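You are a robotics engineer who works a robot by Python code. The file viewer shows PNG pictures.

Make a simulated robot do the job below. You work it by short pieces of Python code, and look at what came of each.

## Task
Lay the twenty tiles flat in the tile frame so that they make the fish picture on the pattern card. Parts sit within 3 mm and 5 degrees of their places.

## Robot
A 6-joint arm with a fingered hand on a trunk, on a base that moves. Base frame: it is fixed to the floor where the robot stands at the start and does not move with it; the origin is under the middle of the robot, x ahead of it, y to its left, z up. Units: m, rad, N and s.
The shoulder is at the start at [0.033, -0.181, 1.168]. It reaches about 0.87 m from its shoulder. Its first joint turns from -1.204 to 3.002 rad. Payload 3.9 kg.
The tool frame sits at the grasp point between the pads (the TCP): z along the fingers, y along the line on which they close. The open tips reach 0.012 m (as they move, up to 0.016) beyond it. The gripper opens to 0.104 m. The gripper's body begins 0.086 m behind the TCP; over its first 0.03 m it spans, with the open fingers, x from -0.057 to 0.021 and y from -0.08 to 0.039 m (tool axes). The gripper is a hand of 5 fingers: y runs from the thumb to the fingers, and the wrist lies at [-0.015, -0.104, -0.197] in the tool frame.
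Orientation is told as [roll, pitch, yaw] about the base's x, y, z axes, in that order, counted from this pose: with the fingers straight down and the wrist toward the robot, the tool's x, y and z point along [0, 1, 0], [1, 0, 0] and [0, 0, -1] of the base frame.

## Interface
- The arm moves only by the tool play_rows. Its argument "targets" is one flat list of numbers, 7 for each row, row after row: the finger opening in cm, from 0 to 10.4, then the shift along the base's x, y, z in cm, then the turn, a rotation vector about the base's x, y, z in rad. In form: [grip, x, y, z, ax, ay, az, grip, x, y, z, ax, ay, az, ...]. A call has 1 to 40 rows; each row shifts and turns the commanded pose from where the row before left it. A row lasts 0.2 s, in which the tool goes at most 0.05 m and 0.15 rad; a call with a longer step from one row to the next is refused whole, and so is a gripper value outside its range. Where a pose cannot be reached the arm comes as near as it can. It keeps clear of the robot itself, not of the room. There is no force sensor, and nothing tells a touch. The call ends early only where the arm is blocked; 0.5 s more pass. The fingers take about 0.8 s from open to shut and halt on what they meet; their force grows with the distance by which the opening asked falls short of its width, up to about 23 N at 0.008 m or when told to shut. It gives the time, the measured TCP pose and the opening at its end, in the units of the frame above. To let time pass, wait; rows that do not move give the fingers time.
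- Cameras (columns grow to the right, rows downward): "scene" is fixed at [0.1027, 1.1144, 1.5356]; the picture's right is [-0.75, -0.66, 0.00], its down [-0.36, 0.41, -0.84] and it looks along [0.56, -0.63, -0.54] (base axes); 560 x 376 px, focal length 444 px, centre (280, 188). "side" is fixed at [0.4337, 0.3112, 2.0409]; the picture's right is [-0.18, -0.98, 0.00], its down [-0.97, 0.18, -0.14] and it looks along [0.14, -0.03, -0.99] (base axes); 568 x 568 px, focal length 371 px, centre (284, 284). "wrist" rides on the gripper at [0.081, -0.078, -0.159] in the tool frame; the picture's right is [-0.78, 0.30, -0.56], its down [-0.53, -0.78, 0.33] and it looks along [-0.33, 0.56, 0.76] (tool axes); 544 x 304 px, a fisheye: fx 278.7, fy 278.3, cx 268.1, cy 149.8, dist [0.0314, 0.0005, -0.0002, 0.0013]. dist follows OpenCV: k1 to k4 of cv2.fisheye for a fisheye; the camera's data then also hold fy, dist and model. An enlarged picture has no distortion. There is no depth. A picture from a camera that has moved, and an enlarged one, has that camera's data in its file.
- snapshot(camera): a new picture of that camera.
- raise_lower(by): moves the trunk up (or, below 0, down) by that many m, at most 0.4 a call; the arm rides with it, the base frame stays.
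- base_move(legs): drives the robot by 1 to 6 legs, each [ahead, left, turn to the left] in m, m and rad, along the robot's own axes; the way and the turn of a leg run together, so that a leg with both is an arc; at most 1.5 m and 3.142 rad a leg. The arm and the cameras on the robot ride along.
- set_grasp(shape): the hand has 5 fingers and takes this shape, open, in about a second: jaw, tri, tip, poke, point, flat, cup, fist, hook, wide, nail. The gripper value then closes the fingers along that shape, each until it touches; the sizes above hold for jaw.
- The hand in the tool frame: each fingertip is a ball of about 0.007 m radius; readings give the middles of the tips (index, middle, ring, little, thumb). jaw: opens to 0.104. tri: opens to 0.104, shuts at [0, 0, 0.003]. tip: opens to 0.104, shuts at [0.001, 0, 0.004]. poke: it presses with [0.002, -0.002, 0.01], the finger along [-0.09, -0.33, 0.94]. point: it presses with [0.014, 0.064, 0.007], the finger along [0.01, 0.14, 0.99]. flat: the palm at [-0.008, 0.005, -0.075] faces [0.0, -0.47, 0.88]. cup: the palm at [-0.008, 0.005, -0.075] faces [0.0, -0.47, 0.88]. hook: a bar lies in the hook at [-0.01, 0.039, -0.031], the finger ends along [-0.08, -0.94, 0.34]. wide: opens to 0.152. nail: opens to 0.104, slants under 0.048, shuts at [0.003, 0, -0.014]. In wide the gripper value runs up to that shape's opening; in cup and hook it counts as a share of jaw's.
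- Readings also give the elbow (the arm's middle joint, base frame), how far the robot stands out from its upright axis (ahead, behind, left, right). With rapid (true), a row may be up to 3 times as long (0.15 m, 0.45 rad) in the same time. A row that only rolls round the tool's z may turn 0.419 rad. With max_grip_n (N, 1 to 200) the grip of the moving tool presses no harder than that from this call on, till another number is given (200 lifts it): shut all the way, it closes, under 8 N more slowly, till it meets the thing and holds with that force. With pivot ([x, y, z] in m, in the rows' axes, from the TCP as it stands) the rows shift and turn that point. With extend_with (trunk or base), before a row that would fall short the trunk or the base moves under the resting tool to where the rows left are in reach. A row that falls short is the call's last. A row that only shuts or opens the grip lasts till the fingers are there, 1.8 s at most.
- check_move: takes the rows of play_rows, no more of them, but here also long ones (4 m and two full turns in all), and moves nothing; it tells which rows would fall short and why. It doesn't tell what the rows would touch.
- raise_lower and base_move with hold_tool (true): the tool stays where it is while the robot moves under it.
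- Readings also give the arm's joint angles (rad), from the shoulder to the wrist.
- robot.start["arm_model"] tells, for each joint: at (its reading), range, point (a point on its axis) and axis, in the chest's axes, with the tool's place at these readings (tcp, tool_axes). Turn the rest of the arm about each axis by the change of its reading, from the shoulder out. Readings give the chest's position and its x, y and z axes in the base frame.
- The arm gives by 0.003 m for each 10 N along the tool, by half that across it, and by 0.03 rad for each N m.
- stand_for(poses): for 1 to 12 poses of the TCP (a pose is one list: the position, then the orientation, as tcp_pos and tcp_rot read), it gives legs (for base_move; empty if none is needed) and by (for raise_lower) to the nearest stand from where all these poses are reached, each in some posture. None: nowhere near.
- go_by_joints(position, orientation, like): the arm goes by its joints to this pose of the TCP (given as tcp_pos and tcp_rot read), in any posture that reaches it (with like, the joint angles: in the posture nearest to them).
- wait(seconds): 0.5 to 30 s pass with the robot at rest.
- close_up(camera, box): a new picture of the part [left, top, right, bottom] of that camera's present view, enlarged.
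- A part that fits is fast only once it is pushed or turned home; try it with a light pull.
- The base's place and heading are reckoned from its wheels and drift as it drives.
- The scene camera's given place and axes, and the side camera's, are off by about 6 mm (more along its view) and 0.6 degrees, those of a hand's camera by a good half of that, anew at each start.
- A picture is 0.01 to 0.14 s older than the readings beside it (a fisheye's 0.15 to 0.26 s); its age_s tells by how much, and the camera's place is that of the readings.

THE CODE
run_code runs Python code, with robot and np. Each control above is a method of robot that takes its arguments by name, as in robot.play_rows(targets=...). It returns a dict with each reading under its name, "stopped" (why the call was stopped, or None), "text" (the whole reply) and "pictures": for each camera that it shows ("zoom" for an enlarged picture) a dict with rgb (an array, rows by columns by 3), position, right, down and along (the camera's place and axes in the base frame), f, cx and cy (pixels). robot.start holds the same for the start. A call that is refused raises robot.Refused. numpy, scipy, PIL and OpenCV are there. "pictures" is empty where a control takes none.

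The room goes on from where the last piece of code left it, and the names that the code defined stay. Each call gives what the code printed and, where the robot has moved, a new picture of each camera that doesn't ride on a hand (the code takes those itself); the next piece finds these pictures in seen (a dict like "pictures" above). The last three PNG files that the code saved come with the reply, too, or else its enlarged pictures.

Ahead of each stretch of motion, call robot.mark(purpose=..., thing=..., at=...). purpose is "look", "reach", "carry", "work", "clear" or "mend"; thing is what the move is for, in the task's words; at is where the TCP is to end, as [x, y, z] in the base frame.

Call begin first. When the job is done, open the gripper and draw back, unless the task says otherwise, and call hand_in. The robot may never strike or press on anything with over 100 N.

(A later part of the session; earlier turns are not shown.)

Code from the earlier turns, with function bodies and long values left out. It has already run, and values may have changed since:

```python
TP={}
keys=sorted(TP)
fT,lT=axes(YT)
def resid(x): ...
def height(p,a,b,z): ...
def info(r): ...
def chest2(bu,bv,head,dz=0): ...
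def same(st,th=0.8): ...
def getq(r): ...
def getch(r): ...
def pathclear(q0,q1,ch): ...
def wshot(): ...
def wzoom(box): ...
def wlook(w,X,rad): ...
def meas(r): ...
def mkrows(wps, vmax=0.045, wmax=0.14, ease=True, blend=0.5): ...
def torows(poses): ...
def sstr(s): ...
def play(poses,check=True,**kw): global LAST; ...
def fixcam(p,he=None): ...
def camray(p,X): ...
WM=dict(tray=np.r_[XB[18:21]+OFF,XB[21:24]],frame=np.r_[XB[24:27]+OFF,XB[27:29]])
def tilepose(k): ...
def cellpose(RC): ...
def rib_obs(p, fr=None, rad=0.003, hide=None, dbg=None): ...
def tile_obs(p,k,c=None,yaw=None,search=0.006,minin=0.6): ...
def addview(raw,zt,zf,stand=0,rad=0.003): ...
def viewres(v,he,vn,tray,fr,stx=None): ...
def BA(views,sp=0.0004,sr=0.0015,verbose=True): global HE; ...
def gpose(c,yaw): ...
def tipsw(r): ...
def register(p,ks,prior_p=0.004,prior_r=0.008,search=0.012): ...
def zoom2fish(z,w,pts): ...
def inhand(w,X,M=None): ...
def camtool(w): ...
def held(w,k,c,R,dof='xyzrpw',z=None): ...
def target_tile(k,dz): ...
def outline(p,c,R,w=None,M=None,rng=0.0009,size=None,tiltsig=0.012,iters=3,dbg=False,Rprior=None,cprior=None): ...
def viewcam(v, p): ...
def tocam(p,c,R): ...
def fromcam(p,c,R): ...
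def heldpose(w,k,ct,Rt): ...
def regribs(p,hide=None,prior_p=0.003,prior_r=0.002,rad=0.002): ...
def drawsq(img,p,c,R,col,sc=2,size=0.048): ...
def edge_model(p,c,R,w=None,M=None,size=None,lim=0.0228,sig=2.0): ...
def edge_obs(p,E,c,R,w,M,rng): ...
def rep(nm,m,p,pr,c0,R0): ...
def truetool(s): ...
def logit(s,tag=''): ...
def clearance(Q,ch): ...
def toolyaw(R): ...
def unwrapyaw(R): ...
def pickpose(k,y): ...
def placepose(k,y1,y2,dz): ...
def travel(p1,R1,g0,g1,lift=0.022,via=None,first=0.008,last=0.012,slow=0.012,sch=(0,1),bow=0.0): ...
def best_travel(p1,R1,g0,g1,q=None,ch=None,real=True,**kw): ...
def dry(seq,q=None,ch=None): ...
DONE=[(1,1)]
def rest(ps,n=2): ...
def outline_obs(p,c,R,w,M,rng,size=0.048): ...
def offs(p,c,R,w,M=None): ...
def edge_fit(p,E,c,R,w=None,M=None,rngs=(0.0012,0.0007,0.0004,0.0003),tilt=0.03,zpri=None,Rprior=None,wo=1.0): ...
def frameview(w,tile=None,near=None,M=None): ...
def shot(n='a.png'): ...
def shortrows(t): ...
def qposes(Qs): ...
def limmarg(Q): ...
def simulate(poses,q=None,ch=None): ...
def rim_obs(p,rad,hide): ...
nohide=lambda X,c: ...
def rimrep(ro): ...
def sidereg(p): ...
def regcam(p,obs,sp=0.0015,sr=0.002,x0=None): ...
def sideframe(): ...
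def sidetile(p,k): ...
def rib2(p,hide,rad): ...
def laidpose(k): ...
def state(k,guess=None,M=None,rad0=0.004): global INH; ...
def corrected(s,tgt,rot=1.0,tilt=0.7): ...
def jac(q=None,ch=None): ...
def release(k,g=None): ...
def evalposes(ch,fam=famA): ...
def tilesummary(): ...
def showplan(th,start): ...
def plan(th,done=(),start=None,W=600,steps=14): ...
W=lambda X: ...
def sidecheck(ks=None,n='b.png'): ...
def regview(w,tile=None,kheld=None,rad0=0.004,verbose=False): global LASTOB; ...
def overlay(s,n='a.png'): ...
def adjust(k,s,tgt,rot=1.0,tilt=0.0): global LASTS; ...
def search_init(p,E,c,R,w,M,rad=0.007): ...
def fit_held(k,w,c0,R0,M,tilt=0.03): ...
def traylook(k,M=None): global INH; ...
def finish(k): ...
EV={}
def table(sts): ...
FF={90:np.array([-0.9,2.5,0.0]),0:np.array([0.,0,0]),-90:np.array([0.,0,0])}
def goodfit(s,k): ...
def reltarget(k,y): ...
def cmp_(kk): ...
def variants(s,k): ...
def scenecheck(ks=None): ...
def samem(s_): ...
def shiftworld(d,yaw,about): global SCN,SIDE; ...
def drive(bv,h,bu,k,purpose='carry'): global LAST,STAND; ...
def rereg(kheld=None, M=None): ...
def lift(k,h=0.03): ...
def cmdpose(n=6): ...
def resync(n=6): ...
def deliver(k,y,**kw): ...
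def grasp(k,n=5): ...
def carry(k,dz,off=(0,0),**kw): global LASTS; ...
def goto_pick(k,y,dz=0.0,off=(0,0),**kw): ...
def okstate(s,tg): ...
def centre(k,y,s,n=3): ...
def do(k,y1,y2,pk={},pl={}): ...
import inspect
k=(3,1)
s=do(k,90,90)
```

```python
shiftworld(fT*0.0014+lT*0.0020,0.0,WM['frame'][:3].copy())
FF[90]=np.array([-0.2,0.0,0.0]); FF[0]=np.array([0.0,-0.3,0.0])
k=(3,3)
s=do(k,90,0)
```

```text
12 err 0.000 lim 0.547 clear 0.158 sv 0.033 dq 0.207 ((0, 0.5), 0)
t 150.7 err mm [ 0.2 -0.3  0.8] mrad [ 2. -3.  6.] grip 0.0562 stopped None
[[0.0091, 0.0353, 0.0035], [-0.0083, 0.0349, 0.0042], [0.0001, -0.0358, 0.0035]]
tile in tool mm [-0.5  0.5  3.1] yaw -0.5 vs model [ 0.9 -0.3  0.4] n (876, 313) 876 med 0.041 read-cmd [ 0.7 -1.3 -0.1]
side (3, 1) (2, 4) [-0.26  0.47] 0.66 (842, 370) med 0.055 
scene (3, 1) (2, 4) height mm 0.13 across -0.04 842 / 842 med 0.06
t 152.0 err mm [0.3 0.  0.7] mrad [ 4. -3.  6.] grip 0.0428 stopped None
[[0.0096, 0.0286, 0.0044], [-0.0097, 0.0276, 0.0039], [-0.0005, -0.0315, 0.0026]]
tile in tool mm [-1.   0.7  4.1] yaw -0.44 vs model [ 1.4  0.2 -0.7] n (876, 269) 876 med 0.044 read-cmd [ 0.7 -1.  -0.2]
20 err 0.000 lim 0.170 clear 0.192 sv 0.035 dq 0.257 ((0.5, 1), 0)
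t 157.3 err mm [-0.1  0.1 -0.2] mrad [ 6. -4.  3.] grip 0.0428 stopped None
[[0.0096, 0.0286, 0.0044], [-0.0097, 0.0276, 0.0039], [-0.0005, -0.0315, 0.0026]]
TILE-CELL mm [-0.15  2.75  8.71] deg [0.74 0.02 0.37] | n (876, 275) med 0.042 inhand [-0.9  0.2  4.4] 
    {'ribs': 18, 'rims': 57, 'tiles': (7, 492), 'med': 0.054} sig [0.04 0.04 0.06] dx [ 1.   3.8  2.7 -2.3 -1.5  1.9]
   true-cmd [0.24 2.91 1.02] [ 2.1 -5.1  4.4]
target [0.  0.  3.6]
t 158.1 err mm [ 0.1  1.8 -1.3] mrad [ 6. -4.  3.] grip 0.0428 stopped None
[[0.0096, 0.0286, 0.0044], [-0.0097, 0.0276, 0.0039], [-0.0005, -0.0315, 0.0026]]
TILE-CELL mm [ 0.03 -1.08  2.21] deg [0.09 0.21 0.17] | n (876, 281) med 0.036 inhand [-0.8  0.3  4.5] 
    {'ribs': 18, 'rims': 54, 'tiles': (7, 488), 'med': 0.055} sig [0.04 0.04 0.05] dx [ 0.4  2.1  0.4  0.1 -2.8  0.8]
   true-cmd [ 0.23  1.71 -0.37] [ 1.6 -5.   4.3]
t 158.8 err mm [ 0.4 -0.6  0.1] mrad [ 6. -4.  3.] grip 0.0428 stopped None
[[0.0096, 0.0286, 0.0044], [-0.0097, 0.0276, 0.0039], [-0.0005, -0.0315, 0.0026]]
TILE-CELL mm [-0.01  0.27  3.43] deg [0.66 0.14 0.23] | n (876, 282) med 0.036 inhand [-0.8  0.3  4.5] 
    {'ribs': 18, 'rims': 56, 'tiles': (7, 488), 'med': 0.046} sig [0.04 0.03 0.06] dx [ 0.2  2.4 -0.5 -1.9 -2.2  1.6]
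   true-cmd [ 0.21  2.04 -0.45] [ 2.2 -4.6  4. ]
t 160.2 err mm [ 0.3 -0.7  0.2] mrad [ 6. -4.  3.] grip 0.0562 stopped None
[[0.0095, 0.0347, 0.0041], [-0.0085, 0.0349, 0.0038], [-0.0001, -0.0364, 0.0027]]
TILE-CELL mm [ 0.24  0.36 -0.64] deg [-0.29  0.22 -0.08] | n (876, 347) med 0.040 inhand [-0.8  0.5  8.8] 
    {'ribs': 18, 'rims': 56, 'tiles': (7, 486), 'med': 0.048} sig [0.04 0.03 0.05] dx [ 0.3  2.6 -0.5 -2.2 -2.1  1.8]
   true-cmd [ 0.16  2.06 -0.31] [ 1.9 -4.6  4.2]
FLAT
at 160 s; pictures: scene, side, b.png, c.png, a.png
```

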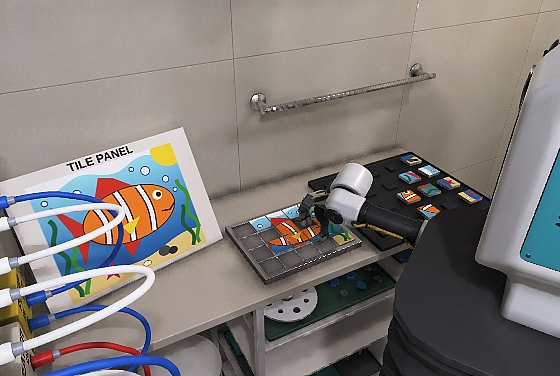

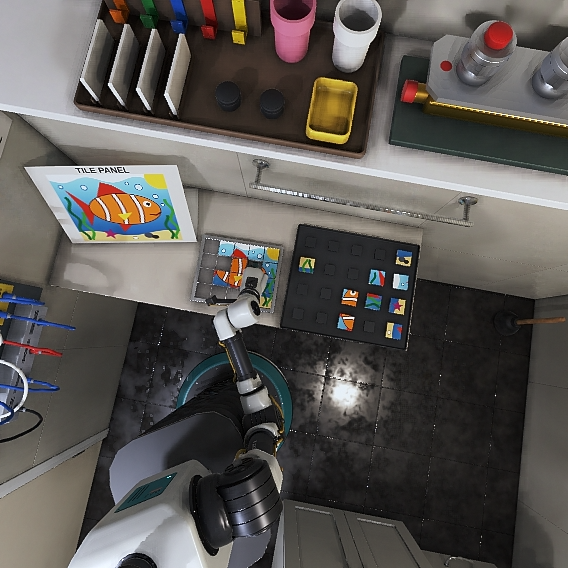

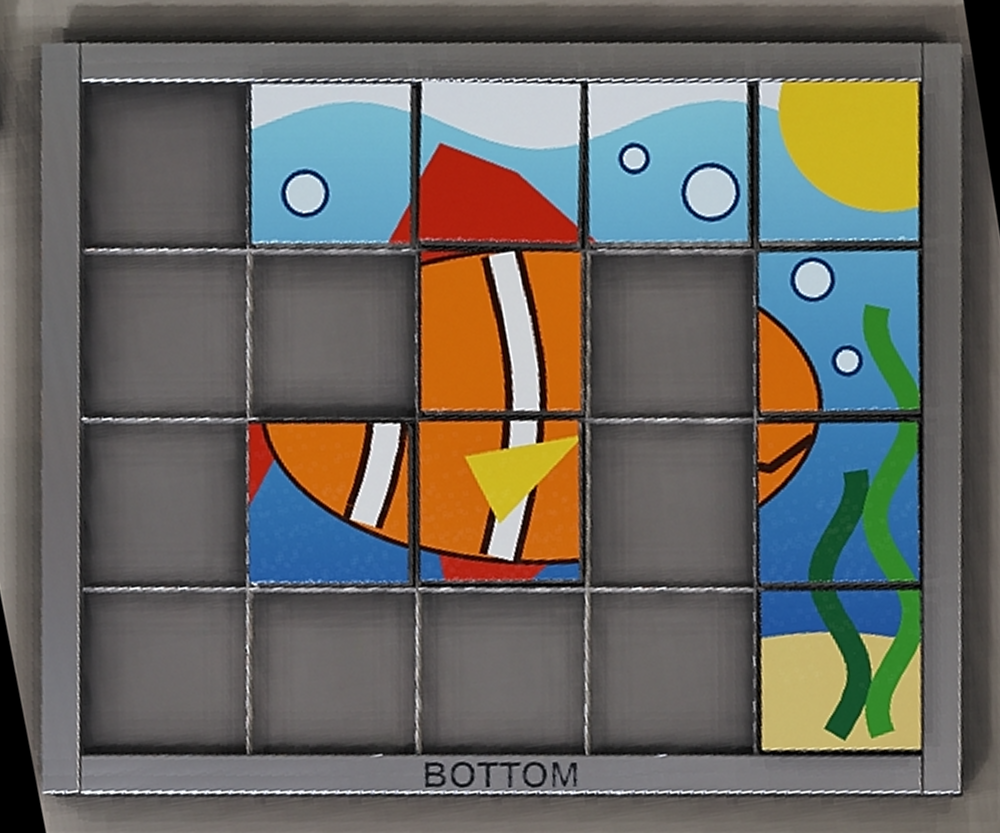

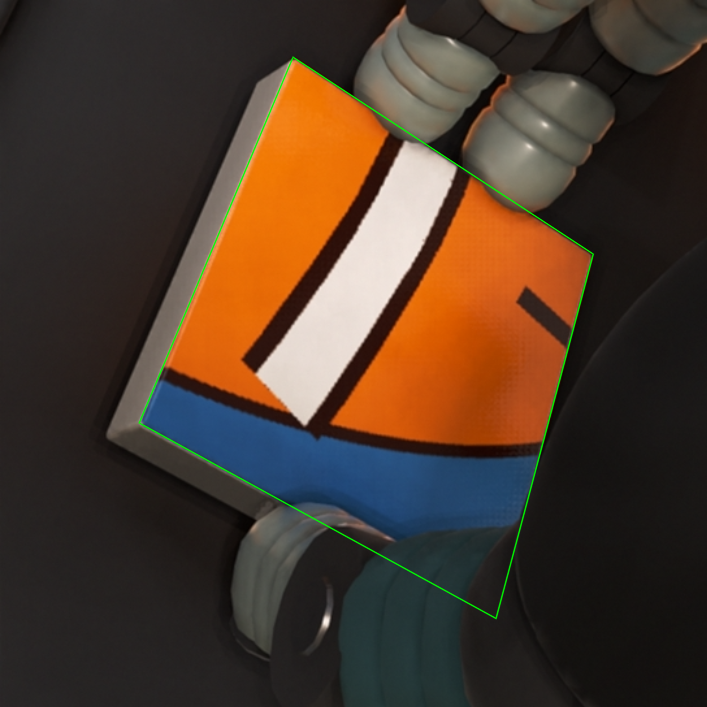

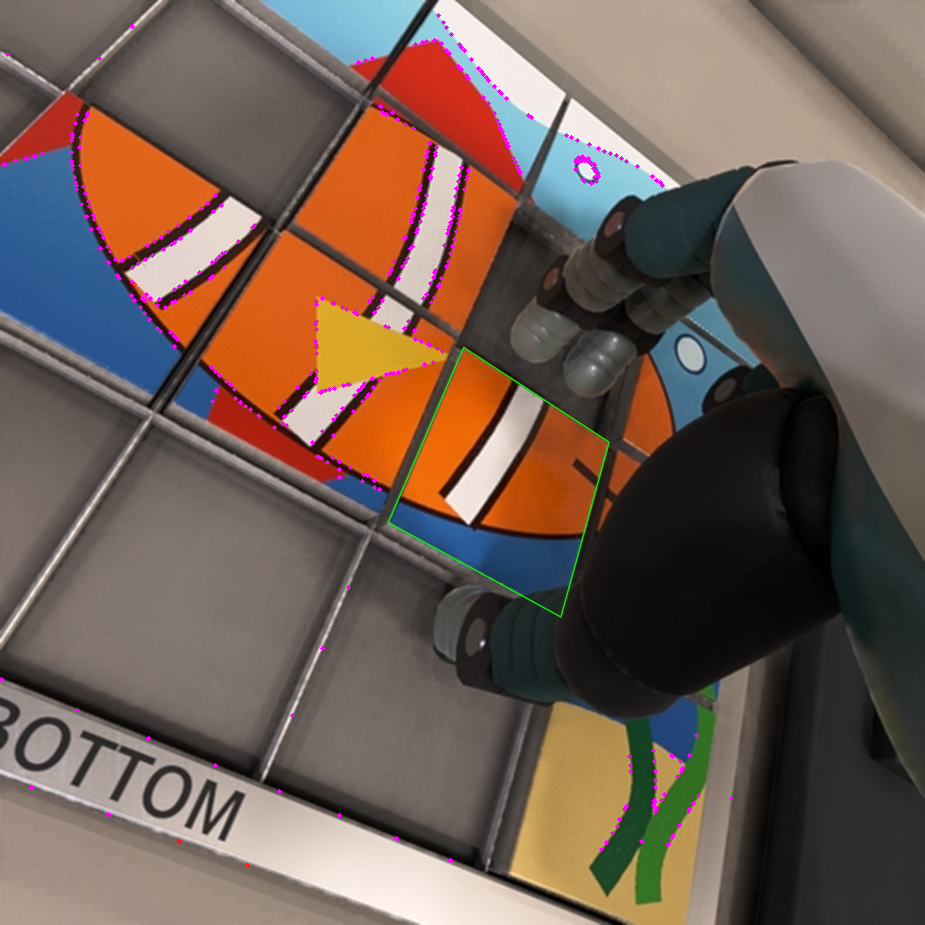

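```python
FF[0]=np.array([0.0,-1.2,0.0])
k=(1,0)
s=do(k,-90,90)
```

```text
16 err 0.000 lim 0.194 clear 0.050 sv 0.063 dq 0.141 ((0, 1), 0)
t 164.5 err mm [0.3 0.5 0.6] mrad [-1.  1.  6.] grip 0.0564 stopped None
[[0.0095, 0.0347, 0.0041], [-0.0085, 0.0349, 0.0038], [-0.0001, -0.0364, 0.0027]]
tile in tool mm [-2.9  2.1  3.3] yaw -0.46 vs model [-3.1 -1.2 -0.7] n (406, 258) 750 med 0.041 read-cmd [-0.5  1.4 -1.1]
side (3, 3) (2, 3) [-0.01  0.67] -0.09 (373, 144) med 0.108 UNSURE
t 165.9 err mm [0.2 0.2 0.5] mrad [0. 3. 4.] grip 0.0426 stopped None
[[0.0087, 0.0275, 0.0038], [-0.0088, 0.0277, 0.0033], [0.0001, -0.0311, 0.0035]]
tile in tool mm [-2.2  0.2  2.8] yaw -0.09 vs model [-2.5  0.5 -0.3] n (516, 174) 750 med 0.043 read-cmd [-0.6  1.2 -1.2]
27 err 0.000 lim 0.331 clear 0.047 sv 0.067 dq 0.150 ((0, 1), 0)
t 171.8 err mm [-1.3  2.1  0.9] mrad [4. 1. 2.] grip 0.0426 stopped None
[[0.0087, 0.0275, 0.0038], [-0.0088, 0.0277, 0.0033], [0.0001, -0.0311, 0.0035]]
TILE-CELL mm [-0.91  0.69 11.45] deg [0.26 1.08 0.17] | n (740, 229) med 0.037 inhand [-1.9 -0.4  2.8] 
    {'ribs': 4, 'rims': 8, 'tiles': (1, 54), 'med': 0.026} sig [0.23 0.1  0.36] dx [ 0.1  1.4  1.4  0.4 -0.8 -0.9]
   true-cmd [-0.63  1.52  0.79] [5.  1.6 1.9]
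target [ 0.25   -0.25    7.6846]
t 172.7 err mm [-1.   1.2  0.2] mrad [4. 1. 1.] grip 0.0426 stopped None
[[0.0087, 0.0275, 0.0038], [-0.0088, 0.0277, 0.0033], [0.0001, -0.0311, 0.0035]]
TILE-CELL mm [ 0.88 -1.15  7.74] deg [0.27 0.91 0.13] | n (741, 242) med 0.036 inhand [-1.9 -0.3  2.9] 
    {'ribs': 3, 'rims': 7, 'tiles': (1, 57), 'med': 0.037} sig [0.23 0.09 0.36] dx [ 0.2  0.5  1.6 -0.1 -0.2 -0.3]
   true-cmd [-0.03  0.56  0.93] [ 4.4 -0.9  1.2]
t 173.4 err mm [-0.5  1.2  1.5] mrad [4. 1. 1.] grip 0.0426 stopped None
[[0.0087, 0.0275, 0.0038], [-0.0088, 0.0277, 0.0033], [0.0001, -0.0311, 0.0035]]
TILE-CELL mm [ 0.1  -0.4   7.71] deg [0.34 0.94 0.1 ] | n (741, 243) med 0.035 inhand [-1.9 -0.3  2.9] 
    {'ribs': 3, 'rims': 9, 'tiles': (1, 50), 'med': 0.034} sig [0.22 0.1  0.34] dx [ 0.6  1.2  0.3 -0.1  0.2  0.2]
   true-cmd [-0.19  0.39  0.92] [ 5.6 -0.4  0.8]
t 174.9 err mm [-0.4  1.1  1.7] mrad [4. 1. 1.] grip 0.0567 stopped None
[[0.0098, 0.0351, 0.0045], [-0.0094, 0.0346, 0.0044], [-0.0002, -0.0373, 0.003]]
TILE-CELL mm [-0.62 -0.19  0.  ] deg [-0.19  0.16  0.01] | n (750, 335) med 0.036 inhand [-1.2 -0.4 10.8] 
    {'ribs': 3, 'rims': 8, 'tiles': (1, 51), 'med': 0.029} sig [0.24 0.09 0.35] dx [ 0.6  1.3  0.3 -0.1  0.3  0.1]
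   true-cmd [-0.21  0.41  1.04] [ 5.5 -0.5  0.7]
FLAT
at 175 s; pictures: scene, side, b.png, c.png, a.png
```

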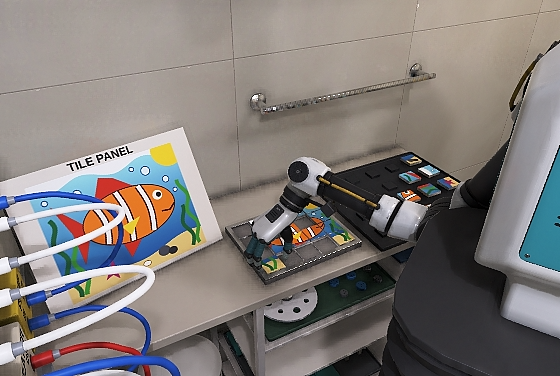

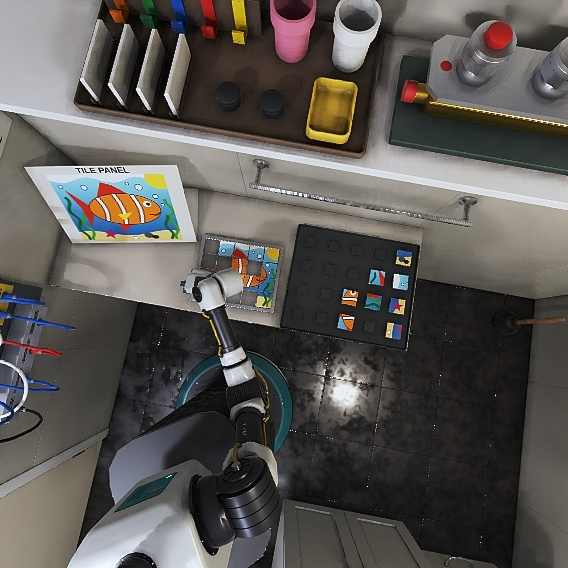

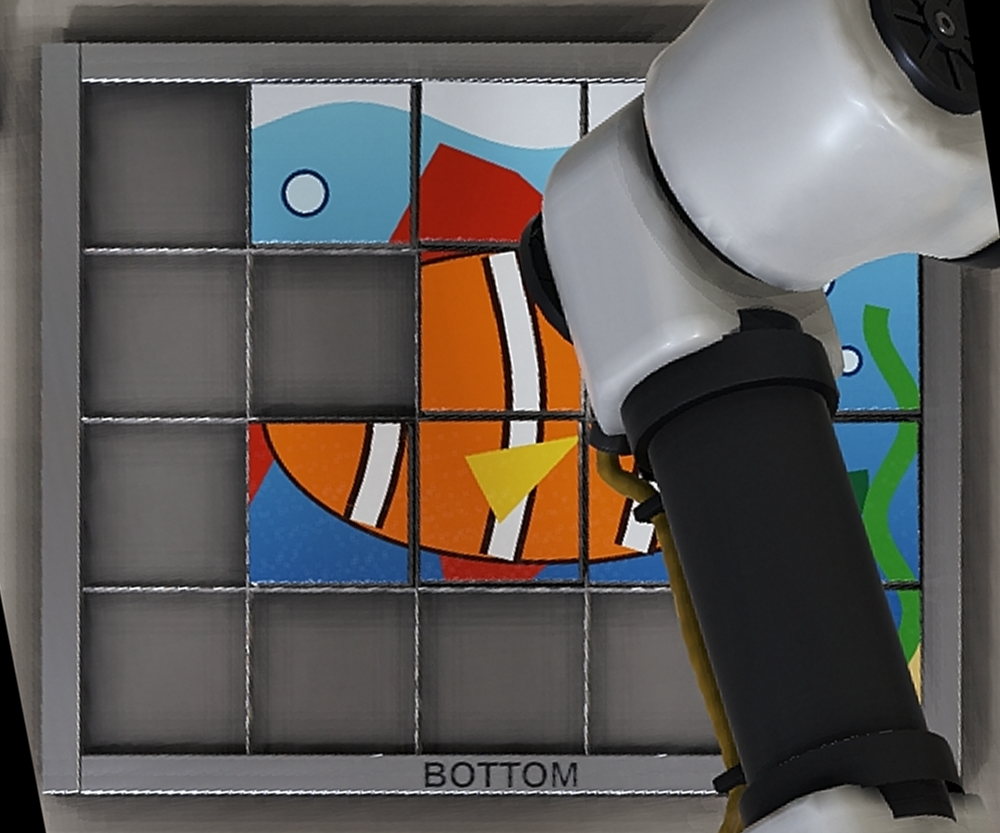

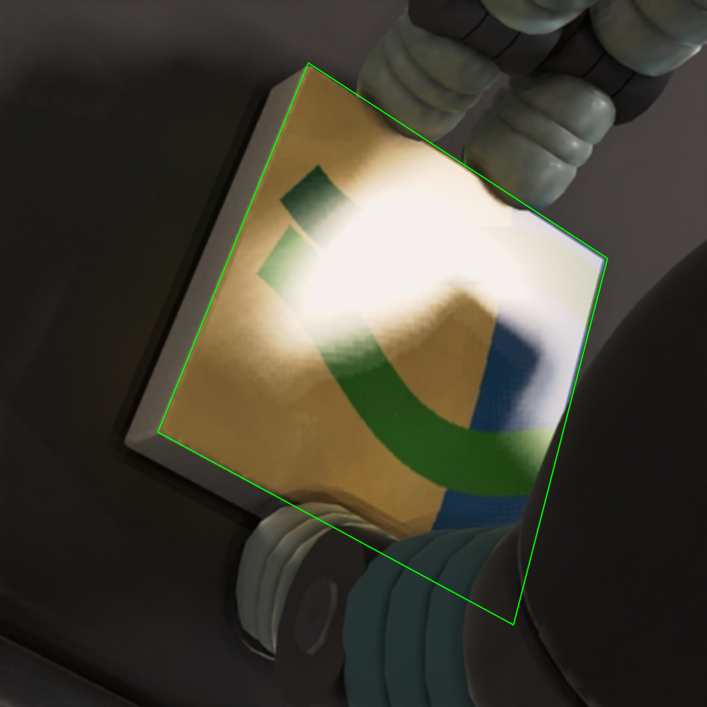

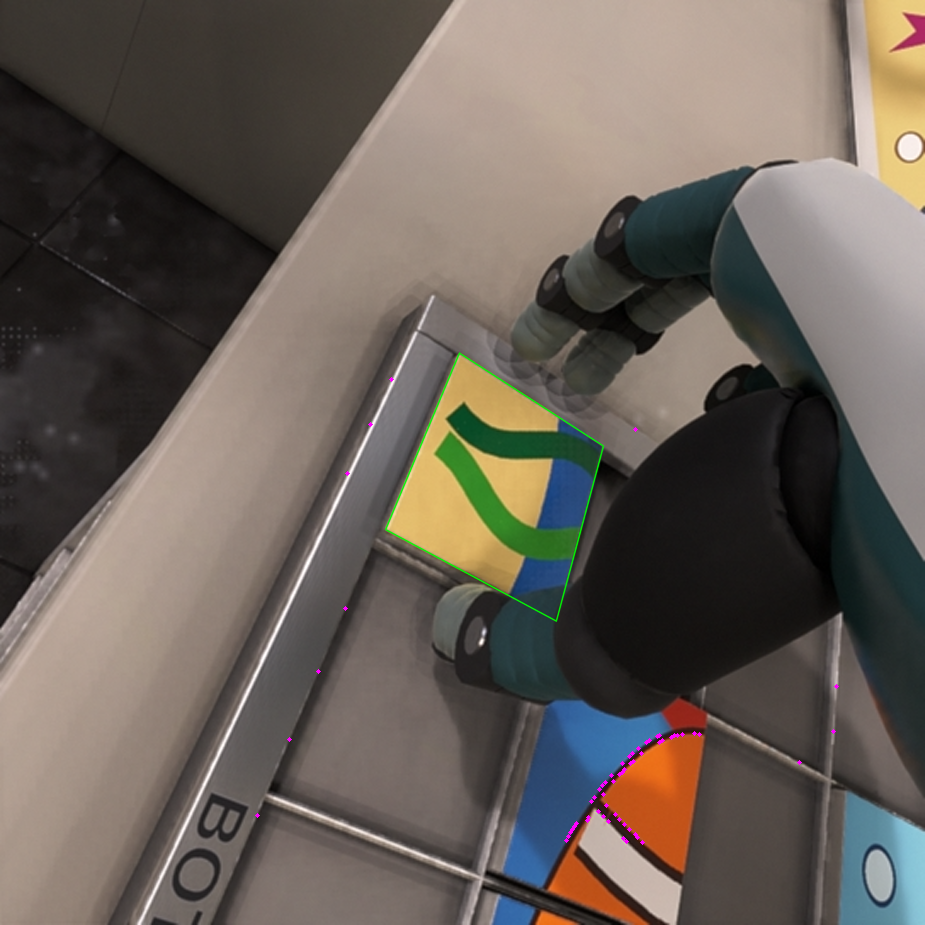

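```python
dry([((2,2),90,0),((3,2),90,0)])
dry([((2,2),0,-90),((3,2),90,0)])
dry([((3,2),90,0),((2,2),0,-90)])
```

```text
(2, 2) pick 90 15 err 0.000 lim 0.448 clear 0.135 sv 0.023 dq 0.252 [ 0.25  0.95  0.65  1.64 -1.43 -1.87] ((0, 0.5), 0)
(2, 2) place 0 15 err 0.000 lim 0.535 clear 0.136 sv 0.026 dq 0.332 [ 0.16  0.13  1.45 -0.22 -1.04  0.6 ] ((0, 1), 0)
(3, 2) pick 90 17 err 0.000 lim 0.536 clear 0.176 sv 0.043 dq 0.288 [-0.47  1.21  1.22  2.2  -1.02 -1.81] ((0, 0.75), 0)
(3, 2) place 0 17 err 0.000 lim 0.202 clear 0.082 sv 0.042 dq 0.282 [ 0.31 -0.08  1.24 -0.46 -1.    0.67] ((0.25, 1), 0)
(2, 2) pick 0 19 err 0.000 lim 0.448 clear 0.143 sv 0.039 dq 0.199 [-0.61  1.01  1.52  0.26 -0.46  1.17] ((0, 0.75), 0)
(2, 2) place -90 15 err 0.000 lim 0.286 clear 0.087 sv 0.039 dq 0.235 [ 0.68 -0.    0.62 -0.56 -1.66  2.15] ((0, 1), 0)
(3, 2) pick 90 30 err 0.000 lim 0.284 clear 0.090 sv 0.043 dq 0.233 [-0.47  1.21  1.22  2.2  -1.02 -1.81] ((0, 0.5), 0)
(3, 2) place 0 17 err 0.000 lim 0.202 clear 0.082 sv 0.042 dq 0.282 [ 0.31 -0.08  1.24 -0.46 -1.    0.67] ((0.25, 1), 0)
(3, 2) pick 90 15 err 0.000 lim 0.448 clear 0.143 sv 0.039 dq 0.246 [-0.47  1.21  1.22  2.2  -1.02 -1.81] ((0, 1), 0)
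(3, 2) place 0 17 err 0.000 lim 0.202 clear 0.082 sv 0.042 dq 0.282 [ 0.31 -0.08  1.24 -0.46 -1.    0.67] ((0.25, 1), 0)
(2, 2) pick 0 14 err 0.000 lim 0.202 clear 0.083 sv 0.040 dq 0.176 [-0.61  1.01  1.52  0.26 -0.46  1.17] ((0, 1), 0)
(2, 2) place -90 15 err 0.000 lim 0.286 clear 0.087 sv 0.039 dq 0.235 [ 0.68 -0.    0.62 -0.56 -1.66  2.15] ((0, 1), 0)
at 175 s; pictures: none, as the robot has not moved
```

```python
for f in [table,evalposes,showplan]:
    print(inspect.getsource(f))
print(len(EV)); print([kk for kk in EV][:400])
print({kk:(TP[kk]['cell'],TP[kk]['q']) for kk in keys if kk not in DONE})
```

```text
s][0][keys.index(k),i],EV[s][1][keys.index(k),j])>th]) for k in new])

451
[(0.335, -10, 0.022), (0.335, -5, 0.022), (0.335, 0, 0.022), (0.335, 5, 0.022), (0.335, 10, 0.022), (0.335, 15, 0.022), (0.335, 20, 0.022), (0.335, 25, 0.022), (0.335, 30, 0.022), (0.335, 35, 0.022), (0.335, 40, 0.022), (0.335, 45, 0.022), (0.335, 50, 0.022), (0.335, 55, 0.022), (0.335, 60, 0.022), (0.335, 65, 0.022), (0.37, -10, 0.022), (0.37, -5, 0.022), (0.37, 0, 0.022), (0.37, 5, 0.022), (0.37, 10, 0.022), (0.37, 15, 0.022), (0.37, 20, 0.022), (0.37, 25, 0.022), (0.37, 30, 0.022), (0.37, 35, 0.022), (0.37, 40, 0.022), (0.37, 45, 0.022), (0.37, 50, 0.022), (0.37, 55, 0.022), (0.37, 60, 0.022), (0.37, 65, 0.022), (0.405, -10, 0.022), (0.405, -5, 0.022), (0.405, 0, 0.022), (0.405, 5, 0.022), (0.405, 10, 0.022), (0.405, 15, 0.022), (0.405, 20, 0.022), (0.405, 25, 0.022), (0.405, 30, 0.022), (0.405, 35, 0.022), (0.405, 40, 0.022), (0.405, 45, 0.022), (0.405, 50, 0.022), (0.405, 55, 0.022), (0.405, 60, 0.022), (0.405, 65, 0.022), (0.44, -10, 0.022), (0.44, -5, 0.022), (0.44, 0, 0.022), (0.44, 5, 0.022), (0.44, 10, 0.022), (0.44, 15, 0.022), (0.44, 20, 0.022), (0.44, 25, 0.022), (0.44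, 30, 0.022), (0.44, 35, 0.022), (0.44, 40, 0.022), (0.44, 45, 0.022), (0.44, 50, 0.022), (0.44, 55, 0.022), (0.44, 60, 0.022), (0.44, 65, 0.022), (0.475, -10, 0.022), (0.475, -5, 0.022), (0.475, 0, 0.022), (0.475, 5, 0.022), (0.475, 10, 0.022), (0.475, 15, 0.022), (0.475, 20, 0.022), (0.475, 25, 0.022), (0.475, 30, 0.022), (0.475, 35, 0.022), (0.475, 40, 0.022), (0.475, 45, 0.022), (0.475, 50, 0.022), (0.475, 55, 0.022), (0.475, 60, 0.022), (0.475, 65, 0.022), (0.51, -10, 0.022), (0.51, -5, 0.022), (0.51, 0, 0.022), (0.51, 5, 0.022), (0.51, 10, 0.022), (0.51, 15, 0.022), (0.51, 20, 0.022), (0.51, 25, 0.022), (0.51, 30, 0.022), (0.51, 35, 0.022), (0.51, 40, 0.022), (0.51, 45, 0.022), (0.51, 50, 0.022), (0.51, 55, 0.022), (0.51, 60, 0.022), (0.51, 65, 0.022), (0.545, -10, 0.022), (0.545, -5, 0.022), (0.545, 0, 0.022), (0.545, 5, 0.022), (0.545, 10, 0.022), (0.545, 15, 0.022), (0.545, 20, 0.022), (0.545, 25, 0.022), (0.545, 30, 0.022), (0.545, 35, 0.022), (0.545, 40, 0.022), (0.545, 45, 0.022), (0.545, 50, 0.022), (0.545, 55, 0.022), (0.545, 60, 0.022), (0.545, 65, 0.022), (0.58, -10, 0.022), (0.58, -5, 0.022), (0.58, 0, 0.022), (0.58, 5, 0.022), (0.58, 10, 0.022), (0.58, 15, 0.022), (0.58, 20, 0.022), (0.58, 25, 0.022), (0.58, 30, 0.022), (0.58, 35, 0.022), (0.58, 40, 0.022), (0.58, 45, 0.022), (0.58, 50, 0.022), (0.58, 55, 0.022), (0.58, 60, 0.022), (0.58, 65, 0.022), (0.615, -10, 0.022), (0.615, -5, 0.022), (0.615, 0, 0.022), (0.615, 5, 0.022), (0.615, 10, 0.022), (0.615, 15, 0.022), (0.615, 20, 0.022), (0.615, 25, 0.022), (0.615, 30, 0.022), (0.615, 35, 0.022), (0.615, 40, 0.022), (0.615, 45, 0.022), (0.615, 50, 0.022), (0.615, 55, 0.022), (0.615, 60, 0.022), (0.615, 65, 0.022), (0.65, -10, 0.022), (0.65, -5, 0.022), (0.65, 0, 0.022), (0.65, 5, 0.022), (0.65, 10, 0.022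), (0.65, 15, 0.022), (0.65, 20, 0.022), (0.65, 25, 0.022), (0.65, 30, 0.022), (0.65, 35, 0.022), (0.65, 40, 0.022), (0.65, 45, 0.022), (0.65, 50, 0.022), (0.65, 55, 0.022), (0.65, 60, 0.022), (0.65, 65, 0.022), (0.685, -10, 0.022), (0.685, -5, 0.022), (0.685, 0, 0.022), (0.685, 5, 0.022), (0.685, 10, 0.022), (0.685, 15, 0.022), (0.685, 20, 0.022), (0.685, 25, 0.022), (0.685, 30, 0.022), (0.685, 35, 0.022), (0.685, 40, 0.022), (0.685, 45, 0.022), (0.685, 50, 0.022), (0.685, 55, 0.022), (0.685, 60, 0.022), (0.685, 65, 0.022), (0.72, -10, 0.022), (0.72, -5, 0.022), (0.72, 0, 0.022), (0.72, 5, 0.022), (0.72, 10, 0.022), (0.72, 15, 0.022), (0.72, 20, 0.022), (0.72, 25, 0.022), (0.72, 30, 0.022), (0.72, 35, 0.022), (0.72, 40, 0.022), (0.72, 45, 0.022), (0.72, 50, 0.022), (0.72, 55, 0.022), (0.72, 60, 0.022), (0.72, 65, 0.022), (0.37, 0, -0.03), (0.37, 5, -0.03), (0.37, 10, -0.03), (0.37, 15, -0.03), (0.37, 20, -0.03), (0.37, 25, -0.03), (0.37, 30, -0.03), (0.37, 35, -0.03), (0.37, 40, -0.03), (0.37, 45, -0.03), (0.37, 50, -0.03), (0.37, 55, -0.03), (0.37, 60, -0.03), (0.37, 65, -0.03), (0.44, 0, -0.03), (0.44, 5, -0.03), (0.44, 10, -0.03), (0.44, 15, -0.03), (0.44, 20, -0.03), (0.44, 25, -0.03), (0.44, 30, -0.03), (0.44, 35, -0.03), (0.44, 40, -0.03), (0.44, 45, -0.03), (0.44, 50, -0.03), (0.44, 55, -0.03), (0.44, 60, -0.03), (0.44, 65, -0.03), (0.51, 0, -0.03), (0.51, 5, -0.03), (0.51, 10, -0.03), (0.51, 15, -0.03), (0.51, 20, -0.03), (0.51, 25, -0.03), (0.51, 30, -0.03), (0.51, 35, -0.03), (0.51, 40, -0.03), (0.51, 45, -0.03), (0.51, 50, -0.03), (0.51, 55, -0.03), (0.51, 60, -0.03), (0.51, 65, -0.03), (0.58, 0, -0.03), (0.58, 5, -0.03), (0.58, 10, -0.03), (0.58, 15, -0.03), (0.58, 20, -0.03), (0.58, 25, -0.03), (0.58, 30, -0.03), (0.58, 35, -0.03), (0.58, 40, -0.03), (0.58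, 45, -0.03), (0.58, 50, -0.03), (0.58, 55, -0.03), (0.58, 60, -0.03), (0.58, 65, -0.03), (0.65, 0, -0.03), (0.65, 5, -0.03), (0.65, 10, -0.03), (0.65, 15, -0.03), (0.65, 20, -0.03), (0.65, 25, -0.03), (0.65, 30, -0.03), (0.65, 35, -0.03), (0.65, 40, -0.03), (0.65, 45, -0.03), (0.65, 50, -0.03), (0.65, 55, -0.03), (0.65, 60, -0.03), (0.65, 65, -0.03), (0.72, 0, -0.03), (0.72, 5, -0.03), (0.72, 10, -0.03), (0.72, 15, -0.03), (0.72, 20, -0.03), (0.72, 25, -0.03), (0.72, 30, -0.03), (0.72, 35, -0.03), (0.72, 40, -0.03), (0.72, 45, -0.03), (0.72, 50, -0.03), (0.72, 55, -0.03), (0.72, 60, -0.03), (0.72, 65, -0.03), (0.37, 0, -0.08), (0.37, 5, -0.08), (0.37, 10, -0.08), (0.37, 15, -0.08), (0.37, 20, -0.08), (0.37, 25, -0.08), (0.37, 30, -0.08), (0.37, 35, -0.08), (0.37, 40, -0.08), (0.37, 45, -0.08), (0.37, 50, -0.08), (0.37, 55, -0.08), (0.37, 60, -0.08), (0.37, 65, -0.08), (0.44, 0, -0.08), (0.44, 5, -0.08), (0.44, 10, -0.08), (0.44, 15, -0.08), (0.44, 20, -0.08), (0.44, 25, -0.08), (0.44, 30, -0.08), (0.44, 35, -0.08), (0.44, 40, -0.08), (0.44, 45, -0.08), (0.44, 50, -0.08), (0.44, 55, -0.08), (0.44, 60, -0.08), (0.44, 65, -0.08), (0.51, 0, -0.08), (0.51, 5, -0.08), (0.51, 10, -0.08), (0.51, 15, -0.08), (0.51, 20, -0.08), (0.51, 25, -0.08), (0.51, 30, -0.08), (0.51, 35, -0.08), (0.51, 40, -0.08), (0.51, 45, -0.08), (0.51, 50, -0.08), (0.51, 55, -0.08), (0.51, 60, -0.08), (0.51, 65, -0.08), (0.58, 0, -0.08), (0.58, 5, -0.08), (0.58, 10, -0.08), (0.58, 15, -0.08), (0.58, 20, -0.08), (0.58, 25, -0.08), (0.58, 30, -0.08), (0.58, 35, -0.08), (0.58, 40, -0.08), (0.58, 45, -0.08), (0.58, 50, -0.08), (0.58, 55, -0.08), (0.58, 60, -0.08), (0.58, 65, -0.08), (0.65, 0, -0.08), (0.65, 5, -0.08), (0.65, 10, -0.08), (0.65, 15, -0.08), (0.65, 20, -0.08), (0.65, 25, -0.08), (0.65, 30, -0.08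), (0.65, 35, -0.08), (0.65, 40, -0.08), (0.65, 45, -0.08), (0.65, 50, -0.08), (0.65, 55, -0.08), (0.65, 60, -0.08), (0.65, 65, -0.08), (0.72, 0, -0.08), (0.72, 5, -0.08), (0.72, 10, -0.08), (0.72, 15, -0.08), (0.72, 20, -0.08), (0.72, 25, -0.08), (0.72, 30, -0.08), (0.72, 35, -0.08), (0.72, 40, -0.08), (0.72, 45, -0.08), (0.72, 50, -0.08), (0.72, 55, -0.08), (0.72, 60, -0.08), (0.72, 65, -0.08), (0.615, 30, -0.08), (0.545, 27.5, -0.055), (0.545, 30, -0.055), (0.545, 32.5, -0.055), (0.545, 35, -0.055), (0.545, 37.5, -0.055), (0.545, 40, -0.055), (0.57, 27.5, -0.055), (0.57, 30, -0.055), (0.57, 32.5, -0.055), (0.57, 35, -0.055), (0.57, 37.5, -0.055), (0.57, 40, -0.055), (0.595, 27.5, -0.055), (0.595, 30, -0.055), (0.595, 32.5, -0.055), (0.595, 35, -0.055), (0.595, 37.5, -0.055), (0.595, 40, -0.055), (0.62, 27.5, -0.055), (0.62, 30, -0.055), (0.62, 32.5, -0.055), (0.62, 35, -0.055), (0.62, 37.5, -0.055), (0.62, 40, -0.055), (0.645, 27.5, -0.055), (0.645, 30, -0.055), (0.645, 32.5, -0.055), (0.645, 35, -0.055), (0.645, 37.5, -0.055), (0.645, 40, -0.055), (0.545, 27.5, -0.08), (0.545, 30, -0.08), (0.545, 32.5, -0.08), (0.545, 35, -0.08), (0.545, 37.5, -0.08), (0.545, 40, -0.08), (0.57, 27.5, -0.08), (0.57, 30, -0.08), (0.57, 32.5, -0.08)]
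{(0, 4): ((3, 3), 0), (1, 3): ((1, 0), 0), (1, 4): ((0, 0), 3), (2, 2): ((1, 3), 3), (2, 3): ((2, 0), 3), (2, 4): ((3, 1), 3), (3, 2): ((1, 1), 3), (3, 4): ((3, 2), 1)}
at 175 s; pictures: none, as the robot has not moved
```

```python
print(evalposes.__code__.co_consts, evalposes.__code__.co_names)
print(EV[(0.615,30,-0.08)][0].shape)
table([(0.595,30,-0.08),(0.475,50,0.022),(0.475,40,0.022),(0.51,40,-0.03),(0.51,35,0.022),(0.65,30,-0.08),(0.72,30,-0.08)])
```

```text
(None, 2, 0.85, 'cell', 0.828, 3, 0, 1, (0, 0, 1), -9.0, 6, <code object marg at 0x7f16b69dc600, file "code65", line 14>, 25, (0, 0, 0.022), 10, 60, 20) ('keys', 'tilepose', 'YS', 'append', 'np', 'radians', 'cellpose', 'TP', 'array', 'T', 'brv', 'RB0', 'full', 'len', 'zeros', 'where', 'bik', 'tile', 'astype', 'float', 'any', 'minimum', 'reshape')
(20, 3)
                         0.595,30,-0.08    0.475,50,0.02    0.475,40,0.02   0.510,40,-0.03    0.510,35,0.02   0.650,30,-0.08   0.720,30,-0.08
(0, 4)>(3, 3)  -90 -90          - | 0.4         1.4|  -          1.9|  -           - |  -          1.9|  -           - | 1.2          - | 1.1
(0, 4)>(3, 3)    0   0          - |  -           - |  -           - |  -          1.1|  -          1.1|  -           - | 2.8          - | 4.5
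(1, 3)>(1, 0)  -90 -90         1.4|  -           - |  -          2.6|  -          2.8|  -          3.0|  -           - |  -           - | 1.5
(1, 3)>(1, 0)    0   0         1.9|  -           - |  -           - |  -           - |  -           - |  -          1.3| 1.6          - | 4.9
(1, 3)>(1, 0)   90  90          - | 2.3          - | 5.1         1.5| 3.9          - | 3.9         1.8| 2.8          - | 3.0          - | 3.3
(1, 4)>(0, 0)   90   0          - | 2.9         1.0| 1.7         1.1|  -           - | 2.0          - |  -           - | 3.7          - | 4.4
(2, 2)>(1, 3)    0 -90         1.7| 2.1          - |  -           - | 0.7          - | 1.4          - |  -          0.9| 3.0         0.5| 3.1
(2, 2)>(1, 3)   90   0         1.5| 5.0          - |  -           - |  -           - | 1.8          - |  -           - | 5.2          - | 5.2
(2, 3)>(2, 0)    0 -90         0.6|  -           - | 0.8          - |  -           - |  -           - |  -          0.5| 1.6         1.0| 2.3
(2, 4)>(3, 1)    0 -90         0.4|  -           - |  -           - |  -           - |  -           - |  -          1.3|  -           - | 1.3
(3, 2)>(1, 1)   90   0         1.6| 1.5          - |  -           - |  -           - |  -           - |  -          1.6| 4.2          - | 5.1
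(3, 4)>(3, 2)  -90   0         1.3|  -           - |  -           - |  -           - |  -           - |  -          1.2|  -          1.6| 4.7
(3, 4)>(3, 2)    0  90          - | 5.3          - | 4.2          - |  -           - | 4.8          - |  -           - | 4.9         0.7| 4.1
at 175 s; pictures: none, as the robot has not moved
```

```python
FF[0]=np.array([0.0,-1.0,0.0])
k=(3,2)
s=do(k,90,0)
```

```text
resync [0.1 0.9 0.2]
15 err 0.000 lim 0.446 clear 0.143 sv 0.038 dq 0.247 ((0, 1), 0)
t 179.0 err mm [-1.   0.8  0.8] mrad [ 2.  1. -1.] grip 0.0568 stopped None
[[0.0098, 0.0351, 0.0045], [-0.0094, 0.0346, 0.0044], [-0.0002, -0.0373, 0.003]]
tile in tool mm [-1.8 -0.1  3.2] yaw 0.02 vs model [ 1.8 -1.4  1.5] n (903, 295) 937 med 0.047 read-cmd [ 0.3 -1.8  1.1]
side (3, 3) (2, 3) [-0.04  0.68] -0.08 (876, 358) med 0.084 
side (1, 0) (3, 0) [-0.58 -0.22] 0.01 (750, 380) med 0.067 
scene (1, 0) (3, 0) height mm 0.11 across -0.17 750 / 750 med 0.07
t 180.3 err mm [-0.5  0.9  0.8] mrad [ 2.  1. -1.] grip 0.0433 stopped None
[[0.0081, 0.0274, 0.004], [-0.0079, 0.027, 0.0039], [-0.0002, -0.0321, 0.0023]]
tile in tool mm [-1.6 -0.5  2.5] yaw -0.3 vs model [ 2.1 -1.5  2.2] n (876, 251) 937 med 0.043 read-cmd [ 0.8 -1.5  1.1]
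18 err 0.000 lim 0.181 clear 0.084 sv 0.038 dq 0.273 ((0.25, 1), 0)
t 185.2 err mm [-1.2 -0.1  0.4] mrad [-1. -2. -1.] grip 0.043 stopped None
[[0.0081, 0.0274, 0.004], [-0.0079, 0.027, 0.0039], [-0.0002, -0.0321, 0.0023]]
TILE-CELL mm [-0.16  0.13 12.35] deg [ 0.59 -0.53 -0.04] | n (872, 229) med 0.042 inhand [-2.3 -0.4  4.5] 
    {'ribs': 6, 'rims': 32, 'tiles': (3, 172), 'med': 0.042} sig [0.05 0.08 0.1 ] dx [ 0.4  2.4  1.1 -1.4 -1.   2.4]
   true-cmd [-0.36  1.83  0.12] [-2.2 -4.4  0.8]
target [0.     0.     9.2259]
t 186.1 err mm [-1.7  0.6 -0.1] mrad [-1. -2. -1.] grip 0.043 stopped None
[[0.0081, 0.0274, 0.004], [-0.0079, 0.027, 0.0039], [-0.0002, -0.0321, 0.0023]]
TILE-CELL mm [-0.39 -0.16  8.65] deg [ 0.59 -0.53 -0.06] | n (872, 225) med 0.042 inhand [-2.2 -0.6  4.1] 
    {'ribs': 6, 'rims': 32, 'tiles': (3, 167), 'med': 0.039} sig [0.04 0.08 0.11] dx [ 1.1  2.1 -1.3 -1.7 -0.5  0.9]
   true-cmd [-0.55  1.58 -0.8 ] [-2.4 -4.4  0.7]
t 187.5 err mm [-1.8  0.6 -0. ] mrad [-1. -2. -1.] grip 0.0566 stopped None
[[0.009, 0.0346, 0.004], [-0.0073, 0.0348, 0.0045], [0.0003, -0.0356, 0.0028]]
TILE-CELL mm [-0.14  0.09 -0.73] deg [-0.55  0.12 -0.24] | n (914, 326) med 0.041 inhand [-2.  -0.6 13.7] 
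    {'ribs': 6, 'rims': 32, 'tiles': (3, 168), 'med': 0.046} sig [0.04 0.09 0.11] dx [ 1.1  2.1 -1.2 -1.9 -0.7  1. ]
   true-cmd [-0.54  1.57 -0.61] [-2.6 -4.6  1. ]
FLAT
at 187 s; pictures: scene, side, b.png, c.png, a.png
```

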